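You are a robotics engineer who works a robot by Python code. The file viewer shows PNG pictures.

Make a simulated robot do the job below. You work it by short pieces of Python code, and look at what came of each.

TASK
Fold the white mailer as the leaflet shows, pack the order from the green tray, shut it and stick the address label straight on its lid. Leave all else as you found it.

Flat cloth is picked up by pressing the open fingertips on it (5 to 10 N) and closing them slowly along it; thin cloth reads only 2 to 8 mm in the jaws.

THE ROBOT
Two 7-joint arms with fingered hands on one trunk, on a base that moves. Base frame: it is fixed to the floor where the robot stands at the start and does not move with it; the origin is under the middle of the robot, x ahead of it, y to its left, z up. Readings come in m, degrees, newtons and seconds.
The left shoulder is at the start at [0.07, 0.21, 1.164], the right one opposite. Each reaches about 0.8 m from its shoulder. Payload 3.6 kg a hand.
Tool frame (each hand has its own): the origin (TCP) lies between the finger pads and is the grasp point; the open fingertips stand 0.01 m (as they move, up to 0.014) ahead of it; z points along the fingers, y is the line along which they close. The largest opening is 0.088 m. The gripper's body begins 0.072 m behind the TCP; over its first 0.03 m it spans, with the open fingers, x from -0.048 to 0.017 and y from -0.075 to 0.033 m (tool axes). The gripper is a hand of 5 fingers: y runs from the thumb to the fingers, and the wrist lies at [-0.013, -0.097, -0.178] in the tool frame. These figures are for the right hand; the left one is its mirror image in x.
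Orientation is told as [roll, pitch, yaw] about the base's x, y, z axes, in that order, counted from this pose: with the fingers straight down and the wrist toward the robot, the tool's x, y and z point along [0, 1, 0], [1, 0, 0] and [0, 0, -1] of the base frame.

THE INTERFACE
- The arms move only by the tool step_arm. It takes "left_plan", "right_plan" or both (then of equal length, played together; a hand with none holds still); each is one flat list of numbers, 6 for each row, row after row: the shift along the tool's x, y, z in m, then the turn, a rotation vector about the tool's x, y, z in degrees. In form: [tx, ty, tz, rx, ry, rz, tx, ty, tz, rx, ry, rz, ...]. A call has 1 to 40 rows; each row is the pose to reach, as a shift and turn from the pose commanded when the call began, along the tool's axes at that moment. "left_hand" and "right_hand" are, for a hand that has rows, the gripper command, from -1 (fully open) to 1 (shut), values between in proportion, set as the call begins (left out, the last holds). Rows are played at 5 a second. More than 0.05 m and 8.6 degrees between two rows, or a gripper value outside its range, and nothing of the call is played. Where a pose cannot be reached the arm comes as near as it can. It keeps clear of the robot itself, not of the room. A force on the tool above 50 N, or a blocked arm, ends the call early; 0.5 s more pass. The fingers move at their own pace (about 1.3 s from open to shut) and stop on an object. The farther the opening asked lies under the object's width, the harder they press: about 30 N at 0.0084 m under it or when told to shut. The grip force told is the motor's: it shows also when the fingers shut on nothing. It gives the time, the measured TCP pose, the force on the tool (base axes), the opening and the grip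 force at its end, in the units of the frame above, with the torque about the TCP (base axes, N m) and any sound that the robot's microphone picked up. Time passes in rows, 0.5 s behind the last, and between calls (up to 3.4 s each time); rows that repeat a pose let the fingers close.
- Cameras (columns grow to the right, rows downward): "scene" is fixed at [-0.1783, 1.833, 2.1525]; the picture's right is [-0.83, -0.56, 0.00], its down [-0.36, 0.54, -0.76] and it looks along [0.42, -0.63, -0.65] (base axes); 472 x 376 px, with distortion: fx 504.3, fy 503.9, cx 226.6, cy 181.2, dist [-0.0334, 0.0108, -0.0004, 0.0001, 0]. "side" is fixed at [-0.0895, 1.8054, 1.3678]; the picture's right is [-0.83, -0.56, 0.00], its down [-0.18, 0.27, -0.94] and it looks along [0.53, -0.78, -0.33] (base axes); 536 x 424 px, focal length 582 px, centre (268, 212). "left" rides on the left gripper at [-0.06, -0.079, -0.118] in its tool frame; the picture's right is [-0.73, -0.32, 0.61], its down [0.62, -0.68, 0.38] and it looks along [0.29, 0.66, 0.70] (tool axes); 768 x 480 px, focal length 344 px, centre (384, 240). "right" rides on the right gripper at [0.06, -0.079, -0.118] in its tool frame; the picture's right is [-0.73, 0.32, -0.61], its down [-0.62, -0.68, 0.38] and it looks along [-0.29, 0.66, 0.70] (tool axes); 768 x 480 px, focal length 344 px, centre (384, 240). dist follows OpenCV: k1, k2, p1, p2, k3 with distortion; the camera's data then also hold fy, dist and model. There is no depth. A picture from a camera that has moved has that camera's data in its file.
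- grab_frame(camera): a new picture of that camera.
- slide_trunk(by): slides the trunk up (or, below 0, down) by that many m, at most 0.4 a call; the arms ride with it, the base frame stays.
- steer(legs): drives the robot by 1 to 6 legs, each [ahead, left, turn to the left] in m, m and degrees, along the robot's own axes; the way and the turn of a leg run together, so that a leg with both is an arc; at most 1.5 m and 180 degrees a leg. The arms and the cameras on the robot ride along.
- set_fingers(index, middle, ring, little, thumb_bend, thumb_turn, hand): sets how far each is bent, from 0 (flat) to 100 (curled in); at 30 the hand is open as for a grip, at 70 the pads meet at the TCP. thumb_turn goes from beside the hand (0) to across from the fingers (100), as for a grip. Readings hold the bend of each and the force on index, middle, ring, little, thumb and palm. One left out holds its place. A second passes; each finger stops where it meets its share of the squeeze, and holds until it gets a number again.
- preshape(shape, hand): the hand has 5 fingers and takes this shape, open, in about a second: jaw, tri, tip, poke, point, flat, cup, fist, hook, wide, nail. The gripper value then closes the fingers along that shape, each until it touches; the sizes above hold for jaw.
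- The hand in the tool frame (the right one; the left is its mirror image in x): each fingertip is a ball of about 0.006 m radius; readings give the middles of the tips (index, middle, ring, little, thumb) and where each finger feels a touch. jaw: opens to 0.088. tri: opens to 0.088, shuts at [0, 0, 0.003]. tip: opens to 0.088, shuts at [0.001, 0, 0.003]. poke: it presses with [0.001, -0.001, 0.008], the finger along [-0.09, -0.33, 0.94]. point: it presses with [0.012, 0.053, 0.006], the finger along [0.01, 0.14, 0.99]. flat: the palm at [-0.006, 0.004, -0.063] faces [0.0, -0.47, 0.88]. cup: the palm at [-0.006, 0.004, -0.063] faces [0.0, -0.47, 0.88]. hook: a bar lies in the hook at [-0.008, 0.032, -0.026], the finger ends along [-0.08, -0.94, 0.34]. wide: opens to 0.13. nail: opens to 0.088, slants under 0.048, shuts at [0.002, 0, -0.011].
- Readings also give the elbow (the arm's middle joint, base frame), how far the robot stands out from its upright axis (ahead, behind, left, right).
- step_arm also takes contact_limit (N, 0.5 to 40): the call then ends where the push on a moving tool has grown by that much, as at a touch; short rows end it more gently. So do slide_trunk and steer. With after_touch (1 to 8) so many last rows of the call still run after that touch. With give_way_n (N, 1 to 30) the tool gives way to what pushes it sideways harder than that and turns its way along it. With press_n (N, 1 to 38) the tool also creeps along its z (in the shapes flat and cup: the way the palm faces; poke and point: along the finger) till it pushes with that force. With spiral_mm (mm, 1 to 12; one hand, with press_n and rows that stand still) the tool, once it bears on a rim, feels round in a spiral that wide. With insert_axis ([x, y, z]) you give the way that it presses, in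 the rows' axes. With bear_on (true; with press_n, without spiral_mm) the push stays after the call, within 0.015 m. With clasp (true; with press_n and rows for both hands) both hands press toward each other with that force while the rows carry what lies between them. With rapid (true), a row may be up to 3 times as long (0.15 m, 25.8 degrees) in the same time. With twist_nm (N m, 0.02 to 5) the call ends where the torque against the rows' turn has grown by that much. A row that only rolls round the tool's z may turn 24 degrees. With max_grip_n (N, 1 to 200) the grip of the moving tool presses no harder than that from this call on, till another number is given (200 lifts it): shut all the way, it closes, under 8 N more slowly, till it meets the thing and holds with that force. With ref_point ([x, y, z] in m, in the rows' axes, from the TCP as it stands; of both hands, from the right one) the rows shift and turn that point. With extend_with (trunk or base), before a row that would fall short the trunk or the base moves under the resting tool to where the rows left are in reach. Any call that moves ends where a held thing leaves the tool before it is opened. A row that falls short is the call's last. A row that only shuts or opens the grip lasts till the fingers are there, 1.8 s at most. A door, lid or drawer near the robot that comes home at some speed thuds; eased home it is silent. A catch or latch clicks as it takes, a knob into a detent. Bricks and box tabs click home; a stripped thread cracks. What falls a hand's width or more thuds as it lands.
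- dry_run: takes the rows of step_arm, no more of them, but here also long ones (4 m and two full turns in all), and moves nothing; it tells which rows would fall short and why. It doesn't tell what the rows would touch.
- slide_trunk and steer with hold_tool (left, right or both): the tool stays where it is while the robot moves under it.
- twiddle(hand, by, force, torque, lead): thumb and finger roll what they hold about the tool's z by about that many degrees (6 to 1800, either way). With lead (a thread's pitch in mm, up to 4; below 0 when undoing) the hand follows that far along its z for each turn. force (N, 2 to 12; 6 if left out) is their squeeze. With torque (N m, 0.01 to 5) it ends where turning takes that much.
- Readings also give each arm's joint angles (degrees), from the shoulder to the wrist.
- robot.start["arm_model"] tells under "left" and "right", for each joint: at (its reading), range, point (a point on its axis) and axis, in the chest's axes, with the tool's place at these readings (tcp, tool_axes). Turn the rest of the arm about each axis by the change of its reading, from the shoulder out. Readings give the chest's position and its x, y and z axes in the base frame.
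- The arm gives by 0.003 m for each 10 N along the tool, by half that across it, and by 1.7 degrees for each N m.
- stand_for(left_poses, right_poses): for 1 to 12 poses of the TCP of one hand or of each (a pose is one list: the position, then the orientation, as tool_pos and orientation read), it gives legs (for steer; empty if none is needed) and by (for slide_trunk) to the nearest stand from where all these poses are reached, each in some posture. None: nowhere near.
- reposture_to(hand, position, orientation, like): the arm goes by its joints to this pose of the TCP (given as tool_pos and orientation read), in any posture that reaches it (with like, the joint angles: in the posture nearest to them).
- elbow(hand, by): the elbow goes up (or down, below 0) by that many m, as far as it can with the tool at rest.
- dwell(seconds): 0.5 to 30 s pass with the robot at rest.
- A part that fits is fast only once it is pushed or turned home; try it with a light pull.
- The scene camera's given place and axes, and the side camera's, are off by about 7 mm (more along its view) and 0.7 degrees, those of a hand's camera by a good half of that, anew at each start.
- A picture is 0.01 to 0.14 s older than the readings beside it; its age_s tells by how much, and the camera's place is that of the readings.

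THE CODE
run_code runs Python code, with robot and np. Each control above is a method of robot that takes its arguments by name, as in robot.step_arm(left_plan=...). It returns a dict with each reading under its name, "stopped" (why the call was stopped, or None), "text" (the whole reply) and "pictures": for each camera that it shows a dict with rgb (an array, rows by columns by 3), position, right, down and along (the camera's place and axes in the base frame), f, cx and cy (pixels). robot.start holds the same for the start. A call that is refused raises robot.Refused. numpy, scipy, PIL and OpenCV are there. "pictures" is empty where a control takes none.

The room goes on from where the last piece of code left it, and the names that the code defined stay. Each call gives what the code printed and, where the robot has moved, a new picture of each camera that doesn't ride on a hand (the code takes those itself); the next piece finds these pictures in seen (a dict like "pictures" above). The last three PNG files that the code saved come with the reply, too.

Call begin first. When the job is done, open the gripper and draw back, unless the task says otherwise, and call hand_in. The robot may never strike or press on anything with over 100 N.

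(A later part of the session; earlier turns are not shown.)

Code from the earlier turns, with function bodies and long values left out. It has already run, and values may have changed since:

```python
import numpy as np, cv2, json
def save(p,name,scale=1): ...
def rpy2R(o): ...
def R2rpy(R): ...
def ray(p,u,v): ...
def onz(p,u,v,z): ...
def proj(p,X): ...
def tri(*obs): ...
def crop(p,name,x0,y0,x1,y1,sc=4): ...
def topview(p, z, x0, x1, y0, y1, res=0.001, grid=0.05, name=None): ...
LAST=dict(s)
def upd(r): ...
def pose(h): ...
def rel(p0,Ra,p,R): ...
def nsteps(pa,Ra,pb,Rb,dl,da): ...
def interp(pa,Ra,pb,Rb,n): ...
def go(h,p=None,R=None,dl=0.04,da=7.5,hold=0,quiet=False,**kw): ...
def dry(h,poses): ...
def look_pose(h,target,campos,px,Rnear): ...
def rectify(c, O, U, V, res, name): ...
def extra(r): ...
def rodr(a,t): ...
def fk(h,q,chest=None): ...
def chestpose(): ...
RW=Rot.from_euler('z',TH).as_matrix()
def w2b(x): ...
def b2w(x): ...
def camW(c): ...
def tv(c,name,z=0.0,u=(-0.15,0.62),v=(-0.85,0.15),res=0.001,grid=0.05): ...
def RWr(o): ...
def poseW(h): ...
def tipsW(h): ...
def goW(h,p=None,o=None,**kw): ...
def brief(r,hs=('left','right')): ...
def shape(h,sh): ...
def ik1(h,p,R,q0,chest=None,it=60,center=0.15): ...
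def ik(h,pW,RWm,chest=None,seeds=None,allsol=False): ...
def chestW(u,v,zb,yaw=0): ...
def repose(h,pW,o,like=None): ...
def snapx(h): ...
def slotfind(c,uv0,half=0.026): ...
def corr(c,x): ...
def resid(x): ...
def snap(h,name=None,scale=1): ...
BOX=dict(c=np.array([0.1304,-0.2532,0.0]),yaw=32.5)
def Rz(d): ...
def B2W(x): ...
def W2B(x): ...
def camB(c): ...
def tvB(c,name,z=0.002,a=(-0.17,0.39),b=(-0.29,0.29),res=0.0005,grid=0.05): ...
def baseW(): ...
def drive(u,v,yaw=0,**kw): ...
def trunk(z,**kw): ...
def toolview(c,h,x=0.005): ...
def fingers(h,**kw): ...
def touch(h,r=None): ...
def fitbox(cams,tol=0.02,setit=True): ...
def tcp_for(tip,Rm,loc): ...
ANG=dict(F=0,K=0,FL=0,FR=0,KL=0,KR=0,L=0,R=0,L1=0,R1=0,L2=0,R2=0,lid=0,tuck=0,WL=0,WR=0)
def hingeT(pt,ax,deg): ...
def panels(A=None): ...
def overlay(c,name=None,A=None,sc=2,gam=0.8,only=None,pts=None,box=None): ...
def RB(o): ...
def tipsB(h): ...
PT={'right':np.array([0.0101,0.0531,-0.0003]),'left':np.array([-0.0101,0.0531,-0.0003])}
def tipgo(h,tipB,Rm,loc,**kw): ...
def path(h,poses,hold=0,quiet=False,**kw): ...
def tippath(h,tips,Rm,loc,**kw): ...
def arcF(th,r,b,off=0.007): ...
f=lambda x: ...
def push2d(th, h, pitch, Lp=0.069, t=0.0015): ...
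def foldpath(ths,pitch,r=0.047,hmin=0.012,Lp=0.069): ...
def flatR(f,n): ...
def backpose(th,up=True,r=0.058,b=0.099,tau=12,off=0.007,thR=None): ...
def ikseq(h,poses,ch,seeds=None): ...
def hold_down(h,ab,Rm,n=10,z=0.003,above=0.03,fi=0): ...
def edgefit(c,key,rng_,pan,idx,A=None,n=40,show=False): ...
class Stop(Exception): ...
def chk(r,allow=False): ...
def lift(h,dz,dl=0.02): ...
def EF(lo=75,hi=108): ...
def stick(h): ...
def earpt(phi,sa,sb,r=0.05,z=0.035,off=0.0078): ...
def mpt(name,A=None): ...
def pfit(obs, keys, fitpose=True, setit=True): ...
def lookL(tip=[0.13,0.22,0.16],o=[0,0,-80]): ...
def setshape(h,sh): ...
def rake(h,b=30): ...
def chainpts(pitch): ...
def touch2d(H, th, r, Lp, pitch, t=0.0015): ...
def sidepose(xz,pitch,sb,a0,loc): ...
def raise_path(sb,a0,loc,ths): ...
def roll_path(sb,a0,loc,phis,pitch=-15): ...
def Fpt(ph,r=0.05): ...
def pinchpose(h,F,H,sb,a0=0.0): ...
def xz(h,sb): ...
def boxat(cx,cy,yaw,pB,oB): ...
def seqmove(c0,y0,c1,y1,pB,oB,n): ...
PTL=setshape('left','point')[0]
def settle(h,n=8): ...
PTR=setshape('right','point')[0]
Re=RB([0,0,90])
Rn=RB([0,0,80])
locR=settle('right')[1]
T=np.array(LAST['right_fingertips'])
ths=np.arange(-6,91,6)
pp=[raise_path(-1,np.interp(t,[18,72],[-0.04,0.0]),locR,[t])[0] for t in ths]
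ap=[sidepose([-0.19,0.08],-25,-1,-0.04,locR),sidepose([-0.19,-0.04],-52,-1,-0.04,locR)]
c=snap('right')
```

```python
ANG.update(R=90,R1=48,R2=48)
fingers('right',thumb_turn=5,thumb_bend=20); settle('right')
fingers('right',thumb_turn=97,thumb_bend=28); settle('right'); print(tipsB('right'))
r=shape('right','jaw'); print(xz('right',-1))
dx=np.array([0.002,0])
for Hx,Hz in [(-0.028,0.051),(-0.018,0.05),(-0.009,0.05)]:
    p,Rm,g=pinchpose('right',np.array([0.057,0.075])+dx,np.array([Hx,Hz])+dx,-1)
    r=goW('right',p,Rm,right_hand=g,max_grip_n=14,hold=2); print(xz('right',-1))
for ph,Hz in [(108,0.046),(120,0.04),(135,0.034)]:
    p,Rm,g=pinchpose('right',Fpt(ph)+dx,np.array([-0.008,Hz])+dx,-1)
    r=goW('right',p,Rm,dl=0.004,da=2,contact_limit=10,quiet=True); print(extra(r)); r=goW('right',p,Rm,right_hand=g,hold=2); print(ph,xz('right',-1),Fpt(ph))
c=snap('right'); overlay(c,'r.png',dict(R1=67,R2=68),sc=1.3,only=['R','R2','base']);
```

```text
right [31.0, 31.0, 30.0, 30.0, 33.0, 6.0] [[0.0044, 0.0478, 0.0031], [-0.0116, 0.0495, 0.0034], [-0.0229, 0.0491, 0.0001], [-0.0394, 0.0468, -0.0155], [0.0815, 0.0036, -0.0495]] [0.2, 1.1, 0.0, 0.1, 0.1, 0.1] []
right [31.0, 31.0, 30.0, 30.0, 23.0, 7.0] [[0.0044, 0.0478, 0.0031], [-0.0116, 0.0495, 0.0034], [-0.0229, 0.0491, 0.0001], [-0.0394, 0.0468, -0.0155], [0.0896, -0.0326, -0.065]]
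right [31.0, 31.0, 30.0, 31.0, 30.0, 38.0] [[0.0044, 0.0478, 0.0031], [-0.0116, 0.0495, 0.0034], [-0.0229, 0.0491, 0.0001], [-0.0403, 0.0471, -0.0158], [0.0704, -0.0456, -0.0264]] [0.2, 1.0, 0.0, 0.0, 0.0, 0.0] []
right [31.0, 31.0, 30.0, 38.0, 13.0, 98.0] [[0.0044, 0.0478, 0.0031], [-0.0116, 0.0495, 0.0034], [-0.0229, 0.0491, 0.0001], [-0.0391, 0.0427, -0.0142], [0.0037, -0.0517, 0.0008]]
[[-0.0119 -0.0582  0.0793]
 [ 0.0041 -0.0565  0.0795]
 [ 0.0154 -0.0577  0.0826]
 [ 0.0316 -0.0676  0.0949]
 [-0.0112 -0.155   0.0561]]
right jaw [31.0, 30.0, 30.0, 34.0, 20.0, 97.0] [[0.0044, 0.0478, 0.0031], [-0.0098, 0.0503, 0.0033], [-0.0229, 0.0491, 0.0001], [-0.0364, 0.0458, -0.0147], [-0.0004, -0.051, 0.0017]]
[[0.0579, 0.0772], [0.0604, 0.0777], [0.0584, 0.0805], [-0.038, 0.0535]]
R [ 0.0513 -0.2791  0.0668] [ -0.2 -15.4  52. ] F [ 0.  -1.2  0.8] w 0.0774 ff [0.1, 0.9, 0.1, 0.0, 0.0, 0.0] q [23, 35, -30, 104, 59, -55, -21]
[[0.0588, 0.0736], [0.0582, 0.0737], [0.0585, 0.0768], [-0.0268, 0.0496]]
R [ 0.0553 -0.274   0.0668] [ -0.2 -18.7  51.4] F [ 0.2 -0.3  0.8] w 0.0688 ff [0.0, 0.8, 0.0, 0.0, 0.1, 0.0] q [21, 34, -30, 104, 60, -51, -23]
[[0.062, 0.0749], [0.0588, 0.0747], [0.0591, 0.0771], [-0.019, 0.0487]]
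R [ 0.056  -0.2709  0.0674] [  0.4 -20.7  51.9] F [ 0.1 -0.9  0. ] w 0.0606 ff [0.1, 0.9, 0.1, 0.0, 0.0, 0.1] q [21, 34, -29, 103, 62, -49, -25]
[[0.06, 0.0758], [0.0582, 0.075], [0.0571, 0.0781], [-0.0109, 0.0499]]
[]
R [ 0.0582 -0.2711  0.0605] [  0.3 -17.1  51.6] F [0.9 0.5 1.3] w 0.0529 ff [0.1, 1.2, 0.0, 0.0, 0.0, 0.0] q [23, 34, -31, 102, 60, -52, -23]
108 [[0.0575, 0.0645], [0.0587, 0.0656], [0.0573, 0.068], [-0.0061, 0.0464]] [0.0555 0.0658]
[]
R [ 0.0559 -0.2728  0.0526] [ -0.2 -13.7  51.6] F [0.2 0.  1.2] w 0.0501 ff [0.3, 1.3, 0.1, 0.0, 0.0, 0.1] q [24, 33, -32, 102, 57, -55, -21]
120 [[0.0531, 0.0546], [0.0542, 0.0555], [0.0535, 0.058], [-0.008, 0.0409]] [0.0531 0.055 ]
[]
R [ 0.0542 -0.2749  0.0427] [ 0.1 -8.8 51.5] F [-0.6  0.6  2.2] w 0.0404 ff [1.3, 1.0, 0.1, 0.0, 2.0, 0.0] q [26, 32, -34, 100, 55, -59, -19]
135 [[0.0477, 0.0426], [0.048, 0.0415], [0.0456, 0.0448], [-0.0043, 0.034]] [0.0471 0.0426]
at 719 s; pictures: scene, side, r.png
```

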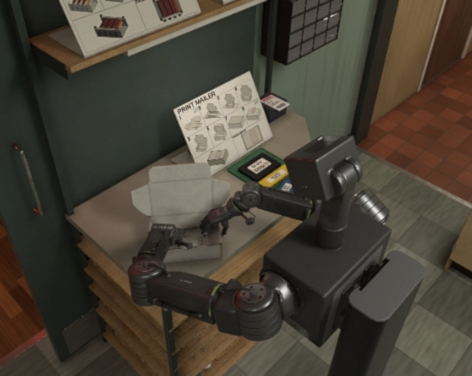

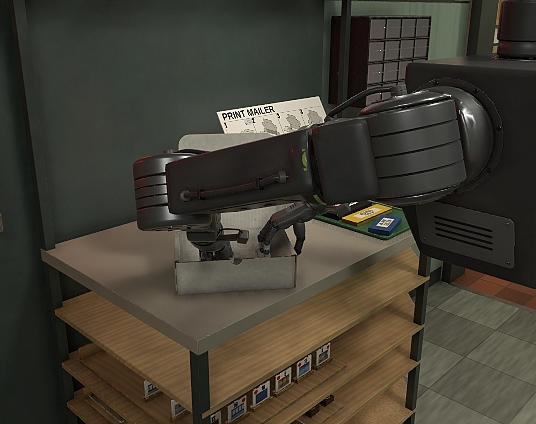

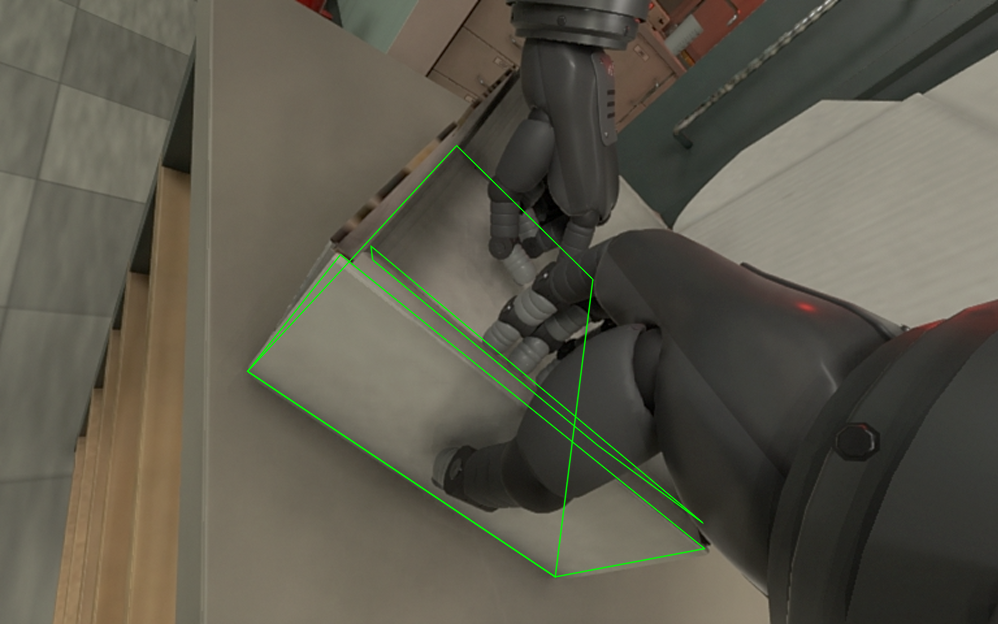

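```python
dx=np.array([0.003,0])
for ph,Hz in [(148,0.029),(160,0.025),(168,0.022)]:
    p,Rm,g=pinchpose('right',Fpt(ph)+dx,np.array([-0.008,Hz])+dx,-1)
    r=goW('right',p,Rm,dl=0.004,da=2,contact_limit=10,quiet=True); print(extra(r)); r=goW('right',p,Rm,right_hand=g,hold=2); print(ph,xz('right',-1),Fpt(ph))
p,Rm,g=pinchpose('right',Fpt(180)+dx*1.6,np.array([-0.0075,0.02])+dx*1.6,-1)
for n in (20,26,32):
    r=goW('right',p,Rm,right_hand=1,max_grip_n=n,hold=6); print(n,xz('right',-1),r['right_grasp_force'])
r=upd(robot.dwell(seconds=1.5)); brief(r); print(xz('right',-1))
```

```text
['stopped in row 2 (right hand): the held thing left the tool; the commanded pose is now the measured one']
R [ 0.0539 -0.2773  0.0365] [ 0.1 -5.3 51.5] F [-2.5 -0.9  1.5] w 0.0328 ff [1.7, 0.9, 0.0, 0.0, 5.3, 0.0] q [28, 32, -36, 98, 54, -62, -18]
148 [[0.0407, 0.0332], [0.0407, 0.0337], [0.041, 0.0356], [-0.0038, 0.0313]] [0.0396 0.0335]
['stopped in row 2 (right hand): the held thing left the tool; the commanded pose is now the measured one']
R [ 0.0499 -0.2805  0.0321] [-0.2 -2.9 51.5] F [-1.5 -1.9  0.2] w 0.0255 ff [2.2, 0.4, 0.0, 0.0, 5.9, 0.0] q [28, 32, -36, 99, 53, -64, -17]
160 [[0.0311, 0.0282], [0.0318, 0.0283], [0.0306, 0.0313], [-0.0042, 0.0272]] [0.031  0.0268]
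[]
R [ 0.0475 -0.281   0.0274] [ 0.4 -2.1 51.7] F [3.5 3.5 1.1] w 0.022 ff [5.4, 2.9, 1.6, 1.0, 6.5, 0.0] q [28, 32, -37, 98, 53, -64, -17]
168 [[0.0288, 0.0244], [0.0293, 0.0225], [0.0275, 0.0257], [-0.0042, 0.0232]] [0.0247 0.0234]
R [ 0.0474 -0.2834  0.0282] [-0.  -0.6 52.1] F [2.6 6.9 6. ] w 0.0201 ff [12.2, 7.0, 3.8, 1.2, 16.4, 0.0] q [29, 32, -37, 98, 53, -66, -17]
20 [[0.0266, 0.0238], [0.0274, 0.0229], [0.0258, 0.0263], [-0.0048, 0.0244]] 20.4
R [ 0.0466 -0.2848  0.0265] [-0.4  0.1 51.4] F [-2.   4.  10.2] w 0.0186 ff [13.4, 7.8, 2.9, 0.6, 21.2, 0.0] q [29, 32, -38, 98, 52, -66, -16]
26 [[0.0234, 0.0218], [0.0218, 0.0222], [0.0224, 0.0258], [-0.0058, 0.0226]] 25.7
R [ 0.0475 -0.2857  0.0263] [ 0.1  0.3 51.5] F [-4.5 -0.4 12.4] w 0.0167 ff [13.6, 5.9, 1.9, 0.7, 24.7, 0.0] q [29, 32, -38, 97, 52, -66, -16]
32 [[0.0191, 0.0224], [0.0204, 0.0237], [0.0201, 0.0252], [-0.0039, 0.0232]] 30.0
L [ 0.1183 -0.1683  0.0051] [ -0.2  -1.4 -53.8] F [ 1.3 -1.5 13.2] w 0.0806 ff [12.4, 0.1, 0.1, 0.0, 0.1, 0.0] q [73, 19, -103, 67, 85, -29, -4]
R [ 0.0463 -0.2863  0.0256] [ 0.1  0.4 51.3] F [-7.  -2.5 12.2] w 0.0162 ff [12.7, 4.5, 1.3, 0.4, 24.2, 0.0] q [29, 32, -38, 97, 52, -66, -16]
[[0.0168, 0.0217], [0.0179, 0.0217], [0.0183, 0.0245], [-0.0035, 0.023]]
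at 734 s; pictures: scene, side
```

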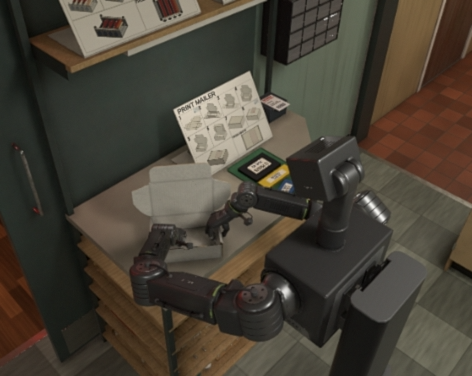

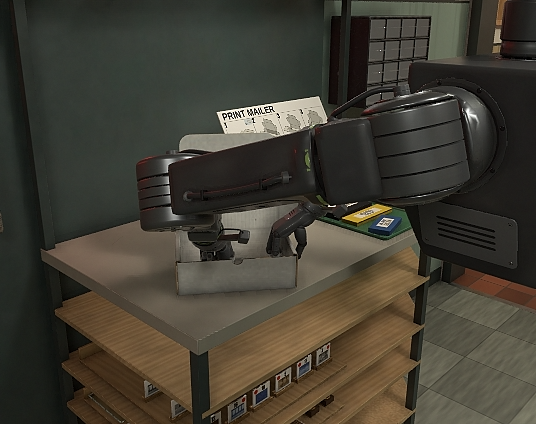

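```python
def nudge(h,dB,hold=3,frame='B',**kw):
    p,R=poseW(h); d=Rz(BOX['yaw'])@np.array(dB,float) if frame=='B' else np.array(dB,float)
    return goW(h,p+d,R,hold=hold,**kw)
r=nudge('right',[0,-0.0015,0.004],hold=6); print(xz('right',-1))
r=upd(robot.dwell(seconds=1.5)); brief(r,('right',)); print(xz('right',-1))
```

```text
R [ 0.0462 -0.2877  0.0254] [ 0.2  0.7 51.6] F [-2.9 -0.7  3.6] w 0.0103 ff [12.3, 5.9, 2.8, 1.4, 24.5, 0.0] q [29, 32, -38, 98, 52, -67, -16]
  >> heard: click, click
[[0.0141, 0.0214], [0.015, 0.0216], [0.0157, 0.0241], [-0.0022, 0.0222]]
R [ 0.0463 -0.2876  0.0253] [ 0.2  0.7 51.6] F [-2.3  0.3  3.3] w 0.0103 ff [12.0, 6.5, 2.5, 0.9, 23.9, 0.1] q [29, 32, -38, 98, 52, -67, -16]
  >> heard: click, click
[[0.0142, 0.0213], [0.0136, 0.0229], [0.0158, 0.024], [-0.0021, 0.0221]]
at 737 s; pictures: scene, side
```

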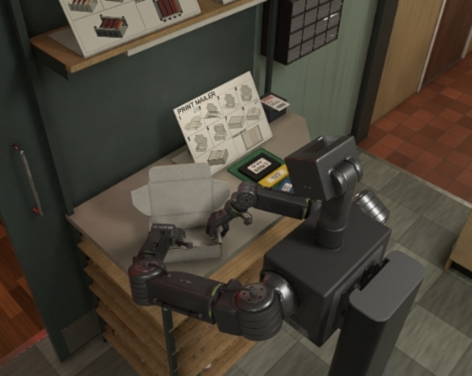

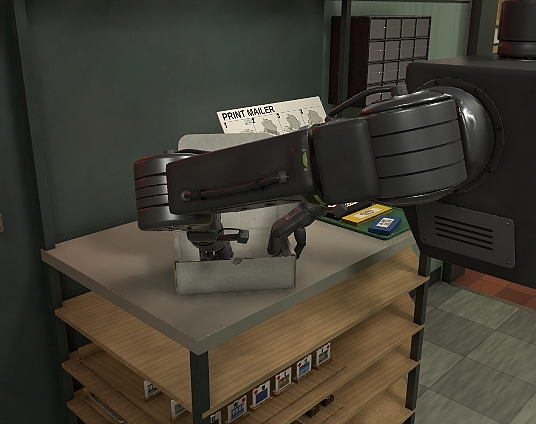

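```python
ANG.update(R1=90,R2=90)
for g in (0.5,0.15):
    r=goW('right',right_hand=g,hold=3); print(xz('right',-1))
lift('right',0.09); lift('left',0.12)
chk(goW('right',B2W([0.02,-0.17,0.16]),RB([0,0,70]),hold=2))
chk(goW('left',B2W([-0.06,0.13,0.16]),RB([0,0,-15]),hold=2))
c=snap('right'); overlay(c,'r.png',sc=1.6,only=['base','lid']); c2=snap('left'); overlay(c2,'l.png',sc=1.6,only=['base','lid']);
```

```text
R [ 0.0463 -0.2876  0.0242] [ 0.2  0.6 51.3] F [ 0.6 -0.7 -0.7] w 0.0211 ff [0.0, 0.0, 0.0, 0.0, 0.1, 0.0] q [29, 32, -38, 98, 52, -66, -16]
  >> heard: click, click, click, click
[[0.0216, 0.0189], [0.0218, 0.0194], [0.022, 0.0223], [-0.012, 0.0187]]
R [ 0.0461 -0.2876  0.0242] [ 0.2  0.6 51.3] F [-0.  -0.4 -0.6] w 0.0362 ff [0.0, 0.0, 0.0, 0.1, 0.0, 0.0] q [29, 32, -38, 98, 52, -66, -16]
[[0.0286, 0.0188], [0.0286, 0.0188], [0.0303, 0.0222], [-0.0202, 0.0197]]
R [ 0.0304 -0.3521  0.1602] [ 0.2 -0.2 31.8] F [-0.3  0.6 -0.1] w 0.0362 ff [0.0, 0.0, 0.1, 0.0, 0.0, 0.0] q [47, 56, -47, 118, 59, -70, 21]
L [ 0.154  -0.0655  0.1587] [ -0.2  -0.2 -53.2] F [-0.6 -0.3  0.9] w 0.0 ff [0.1, 0.1, 0.0, 0.1, 0.0, 0.0] q [87, 35, -95, 77, 98, -47, -15]
at 748 s; pictures: scene, side, r.png, l.png
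```

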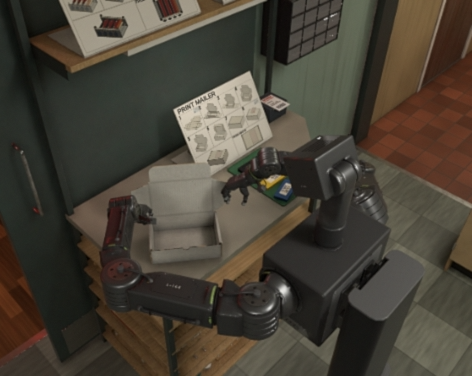

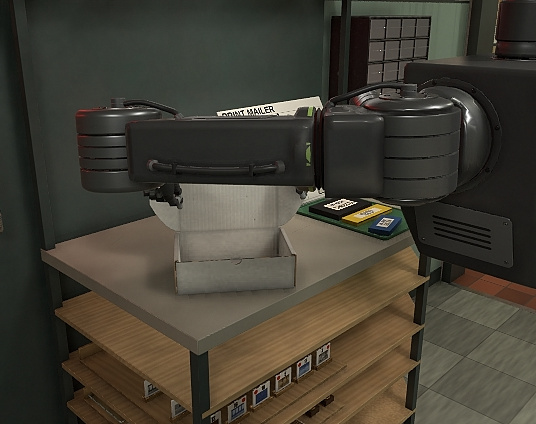

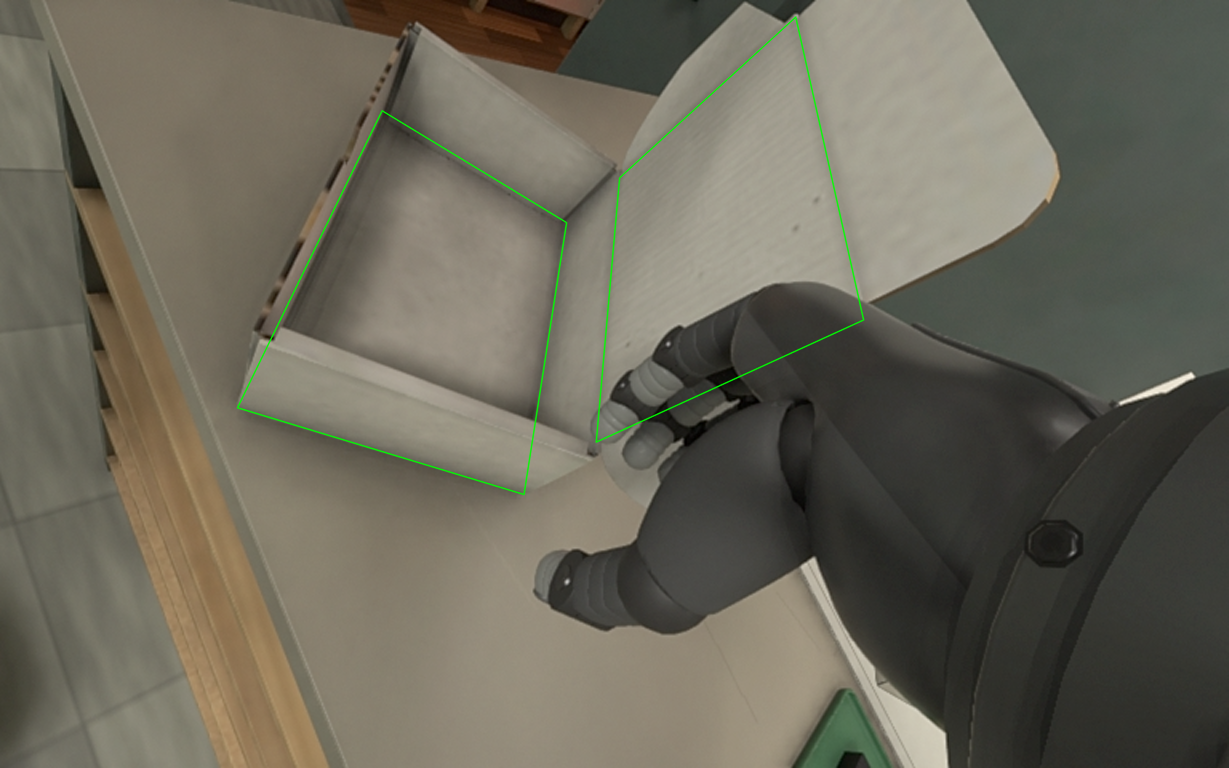

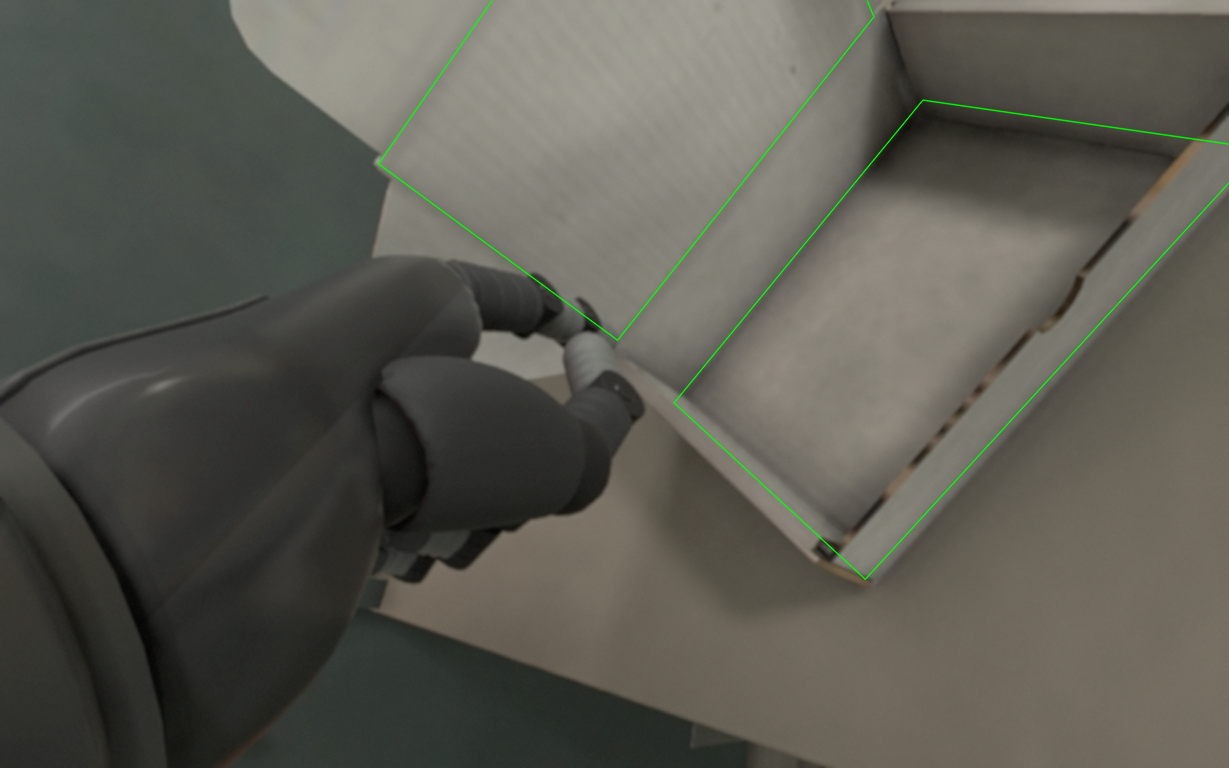

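```python
sq=seqmove(BOX['c'],BOX['yaw'],[0.125,-0.25],5,[-0.012,-0.111,0.036],[0,0,90],26)
chk(goW('left',[0.02,0.02,0.2],[0,0,-50],quiet=True))
for st in [(-0.47,-0.17,1.24,0),(-0.43,-0.25,1.24,0)]: print(ikseq('right',sq[::5],chestW(*st),[[30,32,-38,98,52,-66,-16]]))
drive(-0.43,-0.25,0)
chk(goW('right',sq[0][0]+[0,0,0.085],sq[0][1],hold=1))
chk(goW('right',sq[0][0],sq[0][1],dl=0.012,contact_limit=3,hold=2))
goW('right',right_hand=1,max_grip_n=15,hold=6)
z0=poseW('right')[0][2]; sq=[(np.r_[p[:2],z0],R) for p,R in sq]
print(dry('right',[(w2b(p),RW@R) for p,R in sq[::5]])['text'].split('\n')[0])
r=path('right',sq[1:],hold=2,contact_limit=8)
p,R=poseW('right'); BOX['yaw']=R2rpy(R)[2]-90-5; BOX['c']=(p-Rz(BOX['yaw'])@[-0.012,-0.111,0])*[1,1,0]
c2=snap('left'); overlay(c2,'l.png',sc=1.6,only=['base','lid','F']);
```

```text
(9.1, [[43, 42, -58, 99, 60, -55, -6], [70, 28, -84, 42, 120, -72, -92]])
(19.6, [[44, 35, -66, 106, 47, -58, 12], [68, 31, -85, 65, 112, -61, -74]])
base [-0.432 -0.248  0.3  ] []
R [ 0.0393 -0.2848  0.119 ] [ 0.1 -0.1 51.3] F [ 0.6 -0.8  0.1] w 0.0362 ff [0.0, 0.0, 0.1, 0.0, 0.0, 0.1] q [51, 36, -61, 115, 53, -69, 16]
R [ 0.0441 -0.286   0.0384] [ 0.1  0.2 51.7] F [1.  0.6 0.1] w 0.0362 ff [0.0, 0.1, 0.1, 0.0, 0.0, 0.0] q [44, 35, -66, 106, 47, -58, 12]
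R [ 0.0442 -0.286   0.0385] [ 0.1  0.1 51.7] F [-0.3  0.7  0. ] w 0.0 ff [9.9, 4.2, 0.8, 0.3, 15.0, 0.0] q [44, 35, -66, 106, 47, -58, 12]
every row is in reach
R [ 0.126  -0.3593  0.0381] [ 0.   0.  95.3] F [ 0.2 -0.3  0.7] w 0.0013 ff [11.2, 3.4, 0.0, 0.0, 14.7, 0.0] q [57, 28, -63, 65, 95, -72, -71]
at 771 s; pictures: scene, side, l.png
```

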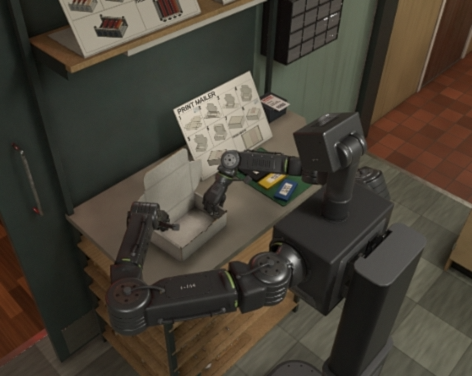

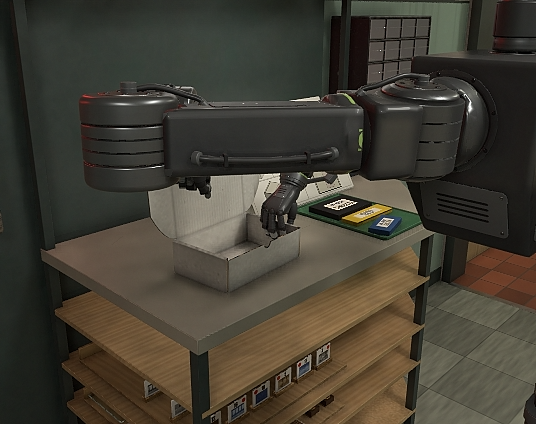

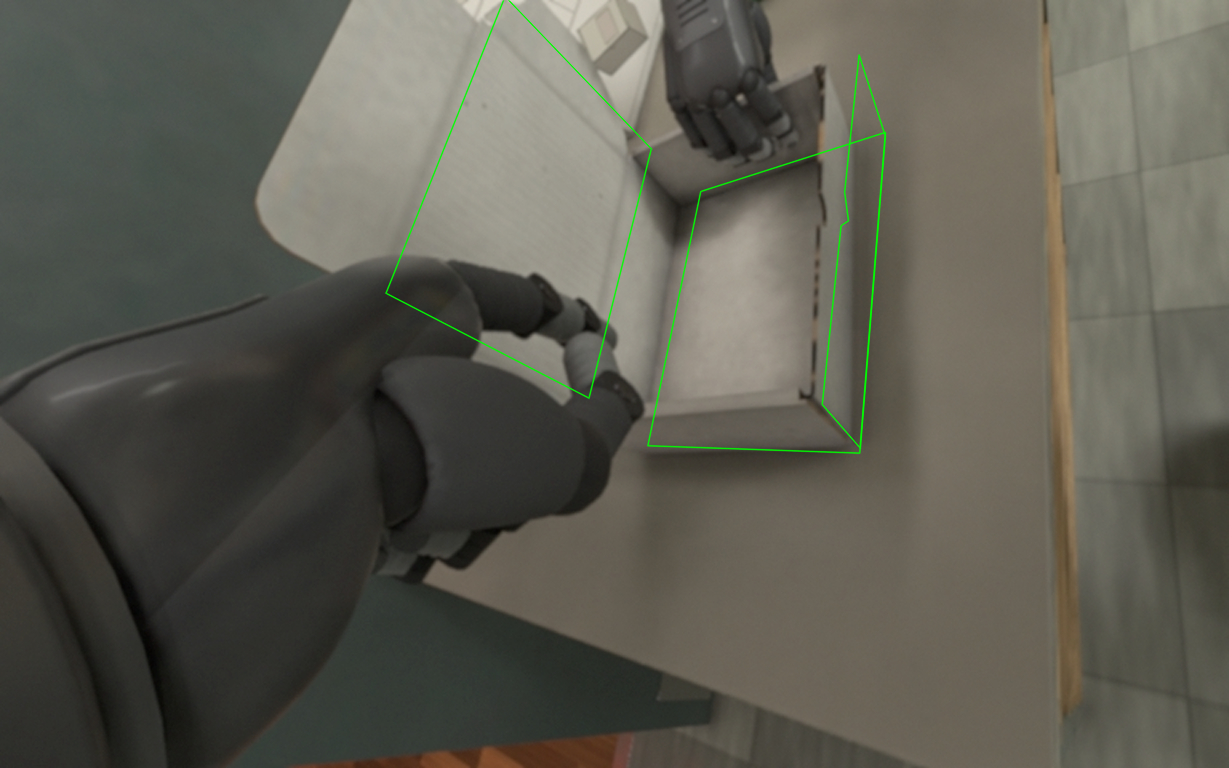

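```python
goW('right',right_hand=0.1,hold=4,quiet=True); lift('right',0.06)
BOX['c']=BOX['c']+[0.014,0,0]; BOX['yaw']=3
chk(goW('right',[0.05,-0.46,0.17],[0,0,50],hold=2))
chk(goW('left',[0.05,-0.04,0.17],[0,0,-50],hold=2))
c=snap('right'); overlay(c,'r.png',sc=1.6,only=['base','lid','F','tuck','WL','WR']); c2=snap('left'); overlay(c2,'l.png',sc=1.6,only=['base','lid','F','tuck','WL','WR']);
```

```text
R [ 0.0494 -0.4598  0.1672] [ 0.  -0.1 49.7] F [ 0.2 -0.3  0.1] w 0.0404 ff [0.0, 0.0, 0.0, 0.0, 0.0, 0.0] q [64, 68, -68, 116, 83, -55, -4]
L [ 0.049  -0.0403  0.1685] [  0.2   0.1 -50. ] F [-1.3 -0.  -0.4] w 0.0 ff [0.0, 0.0, 0.1, 0.0, 0.1, 0.0] q [90, 68, -98, 116, 88, -46, -3]
at 777 s; pictures: scene, side, r.png, l.png
```

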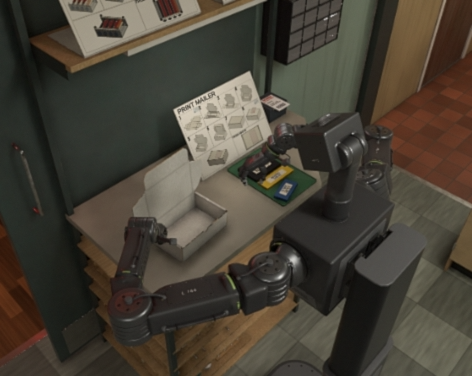

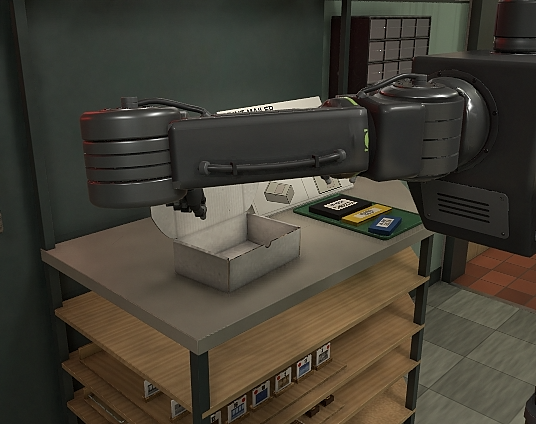

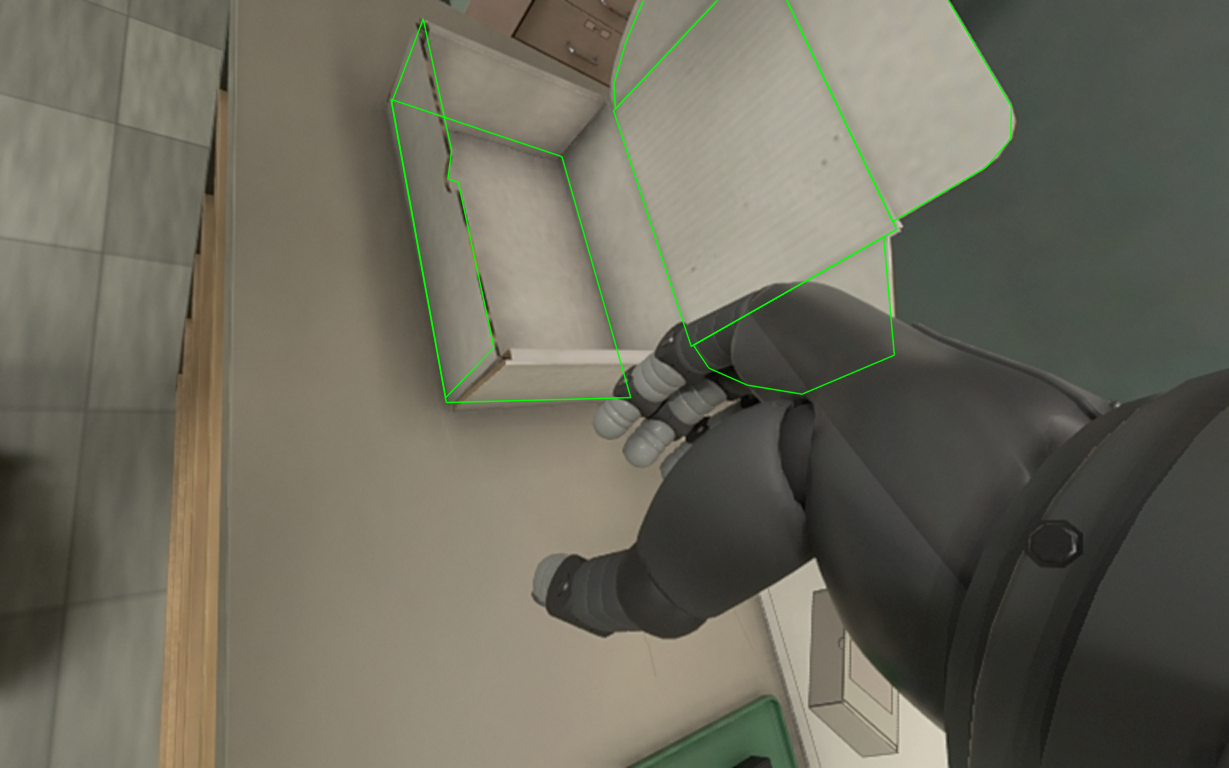

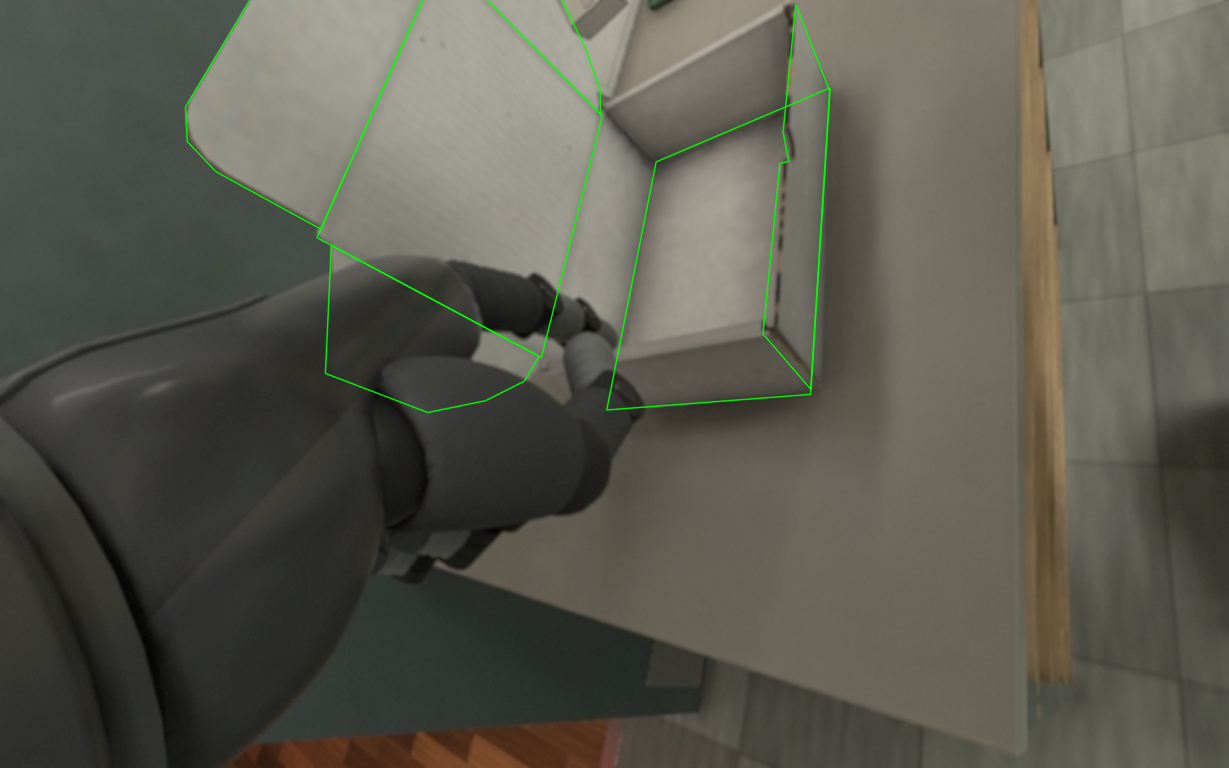

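```python
pfit([(c,('F',5),(422,22),1.6),(c,('F',1),(497,352),1.6),(c,('lid',1),(901,226),1.6),(c2,('F',1),(794,5),1.6),(c2,('F',5),(775,330),1.6),(c2,('lid',2),(320,232),1.6),(c2,('F',3),(793,155),1.6),(c,('F',3),(459,185),1.6)],['lid'])
L0=np.array([0.077,0.071])
def tuckpose(lam,phi,pitch,r=0.048,b=-0.03,yaw=0):
    l,f=np.radians(lam),np.radians(lam+phi); T=L0+0.144*np.array([-np.sin(l),np.cos(l)])+r*np.array([-np.sin(f),np.cos(f)])
    return B2W([T[0],b,T[1]]),RB([0,pitch,yaw])
lam0=ANG['K']+ANG['lid']-90; print(lam0)
tp=[tuckpose(lam0,0,-5),tuckpose(4,3,-14),tuckpose(10,10,-24),tuckpose(10,25,-34)]+[tuckpose(np.interp(f,[25,112],[10,0]),f,-np.interp(f,[25,112],[34,88])) for f in range(32,113,8)]
Rl=RB([0,0,-80]); pl=[(tcp_for(B2W([-0.03,0.0,0.009]),Rl,PTL),Rl)]
for st in [(-0.432,-0.248,1.24,0),(-0.45,-0.2,1.3,0),(-0.48,-0.15,1.3,0),(-0.5,-0.25,1.25,0),(-0.5,-0.3,1.2,0),(-0.46,-0.3,1.3,0)]:
    ch=chestW(*st); print(st,ikseq('left',pl,ch,[[60,40,-80,80,90,-50,-40]]),ikseq('right',tp[::2],ch,[[60,40,-70,100,30,-65,50],[20,30,-30,100,10,-60,20],[0,100,20,110,90,-55,50]]))
```

```text
pose [ 0.1514 -0.25  ] 4.3 {'lid': -1.7} px [1.8 1.7 3.3 2.2 4.8 1.8 2.6 6.8]
-3.2963757681854275
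(-0.432, -0.248, 1.24, 0) (35.2, [[64, 28, -85, 72, 95, -46, -43], [64, 28, -85, 72, 95, -46, -43]]) (3.8, [[88, 15, -78, 70, 52, -73, 52], [33, 16, -61, 81, -98, -59, 120]])
(-0.45, -0.2, 1.3, 0) (35.6, [[58, 13, -82, 50, 96, -44, -54], [58, 13, -82, 50, 96, -44, -54]]) (15.0, [[86, 21, -87, 69, 54, -61, 52], [33, 17, -62, 67, -106, -63, 137]])
(-0.48, -0.15, 1.3, 0) (-0.4, []) (19.0, [[83, 22, -81, 60, 56, -58, 40], [37, 20, -62, 61, -106, -62, 146]])
(-0.5, -0.25, 1.25, 0) (27.7, [[65, 12, -79, 39, 105, -53, -65], [65, 12, -79, 39, 105, -53, -65]]) (16.7, [[89, 0, -77, 35, 57, -61, 34], [45, 10, -68, 58, -97, -62, 134]])
(-0.5, -0.3, 1.2, 0) (25.0, [[70, 24, -82, 52, 108, -56, -61], [70, 24, -82, 52, 108, -56, -61]]) (-1.0, [])
(-0.46, -0.3, 1.3, 0) (32.6, [[58, 23, -79, 51, 104, -48, -66], [58, 23, -79, 51, 104, -48, -66]]) (8.5, [[85, 2, -84, 50, 51, -62, 51], [39, 1, -66, 50, -105, -67, 135]])
at 777 s; pictures: none, as the robot has not moved
```

```python
drive(-0.475,-0.22,0); trunk(1.275)
chk(tipgo('left',[-0.03,0.005,0.125],Rl,PTL,quiet=True))
hold_down('left',[-0.03,0.005],Rl,n=12,above=0.03)
p0,Rt=tp[0]
chk(goW('right',B2W([-0.02,-0.10,0.30]),RB([0,-10,15]),quiet=True))
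chk(goW('right',p0+[0,0,0.05],Rt,hold=2))
print(dry('right',[(w2b(p),RW@R) for p,R in tp])['text'].split('\n')[0])
c=snap('right'); overlay(c,'r.png',sc=1.3,only=['base','lid','F','tuck','WL','WR'])
cs=snap('side'); overlay(cs,'s.png',sc=3,only=['base','lid','F','tuck','WL','WR'],box=(100,40,380,320));
```

```text
base [-0.475 -0.223  0.2  ] []
chest z 1.2741 []
L [ 0.1201 -0.1911  0.0041] [ -0.1  -1.4 -75.7] F [-1.4  1.6 12.3] w 0.0807 ff [11.8, 0.0, 0.1, 0.0, 0.1, 0.1] q [63, 15, -87, 47, 108, -45, -61]
holder tip [-0.029   0.0058  0.0064]
R [ 0.2399 -0.2747  0.3147] [-0.3 -5.3  4.2] F [0.6 0.2 0.3] w 0.0404 ff [0.1, 0.0, 0.0, 0.1, 0.0, 0.0] q [86, 12, -69, 59, 48, -72, 41]
every row is in reach
at 793 s; pictures: scene, side, r.png, s.png
```

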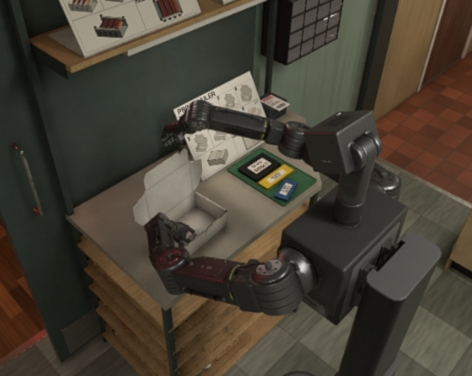

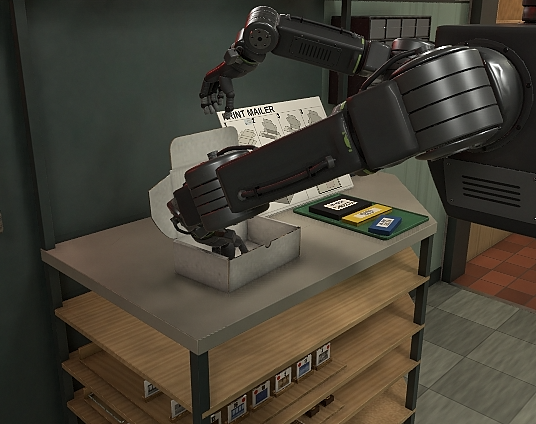

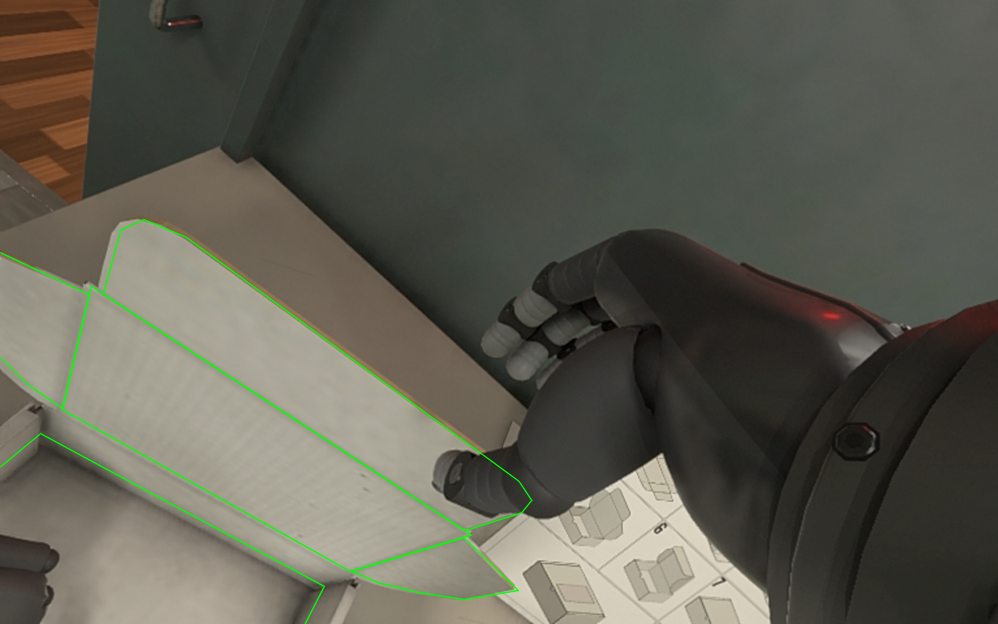

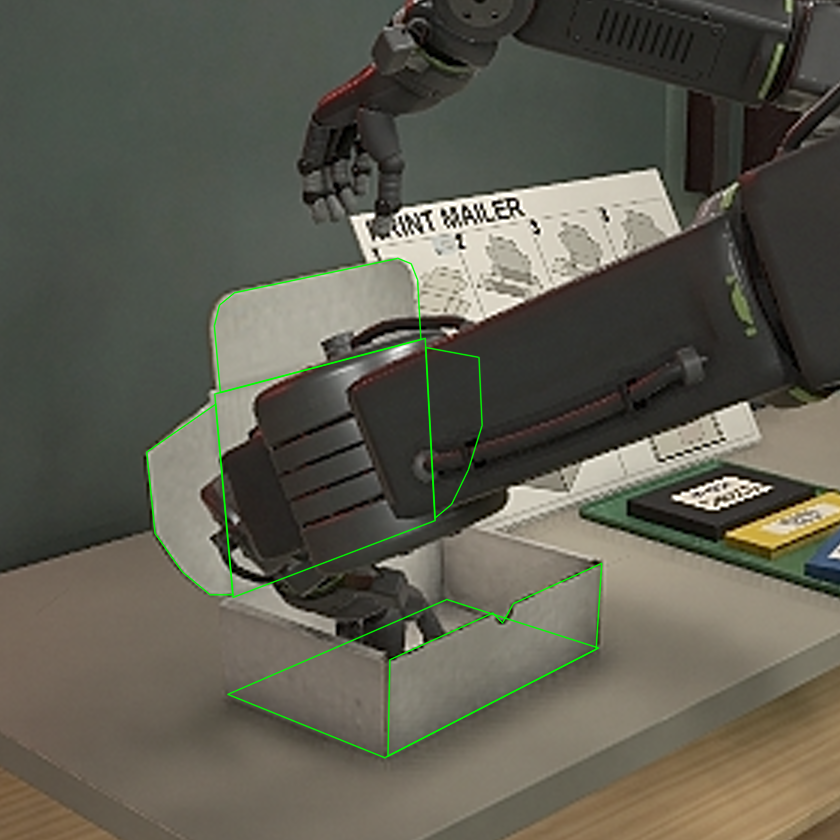

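```python
chk(goW('right',tp[0][0]+[0,0,0.002],tp[0][1],dl=0.012,contact_limit=3,hold=2))
goW('right',right_hand=1,max_grip_n=30,hold=6)
def sub(seq,n):
    out=[]
    for (pa,Ra),(pb,Rb) in zip(seq[:-1],seq[1:]): out+=interp(pa,Ra,pb,Rb,n)
    return out
def tuckseq(seq): return [(p+R@np.array([0,0,-0.002]),R) for p,R in seq]
r=path('right',tuckseq(sub(tp[:6],3)),hold=2,contact_limit=22); print(touch('right')); brief(r,('left',))
c=snap('right'); overlay(c,'r.png',dict(lid=10,tuck=40),sc=1.3,only=['base','lid','F','tuck','WL','WR'])
cs=snap('side'); overlay(cs,'s.png',dict(lid=10,tuck=40),sc=3,only=['base','lid','F','tuck','WL','WR'],box=(100,40,380,320));
```

```text
R [ 0.2427 -0.2763  0.2614] [ 0.  -5.   4.1] F [-1.1  0.7  0.2] w 0.0404 ff [0.0, 0.0, 0.0, 0.1, 0.1, 0.0] q [82, 13, -72, 59, 47, -67, 42]
R [ 0.2425 -0.2767  0.2611] [ 0.  -4.9  4.5] F [-0.4 -0.3  1.3] w 0.0 ff [10.7, 7.6, 6.8, 3.4, 29.0, 0.2] q [82, 13, -71, 59, 47, -67, 42]
R [ 0.1699 -0.279   0.253 ] [ -0.5 -43.1   4.9] F [-0.3 -6.3  5.9] w 0.0 ff [11.5, 7.4, 5.3, 7.1, 30.1, 0.0] q [65, 32, -79, 103, -9, -66, 82]
[[0.0028, 0.0007, 0.0018], [-0.0113, -0.0001, 0.0031], [-0.0218, 0.0007, -0.0022], [-0.0372, 0.0033, -0.0101], [-0.001, -0.0033, 0.0019]]
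L [ 0.1207 -0.1935  0.0048] [ -0.2  -1.4 -75.7] F [-1.4  3.2 11.7] w 0.0 ff [11.6, 0.0, 0.0, 0.1, 0.1, 0.1] q [63, 15, -86, 47, 108, -45, -61]
at 804 s; pictures: scene, side, r.png, s.png
```

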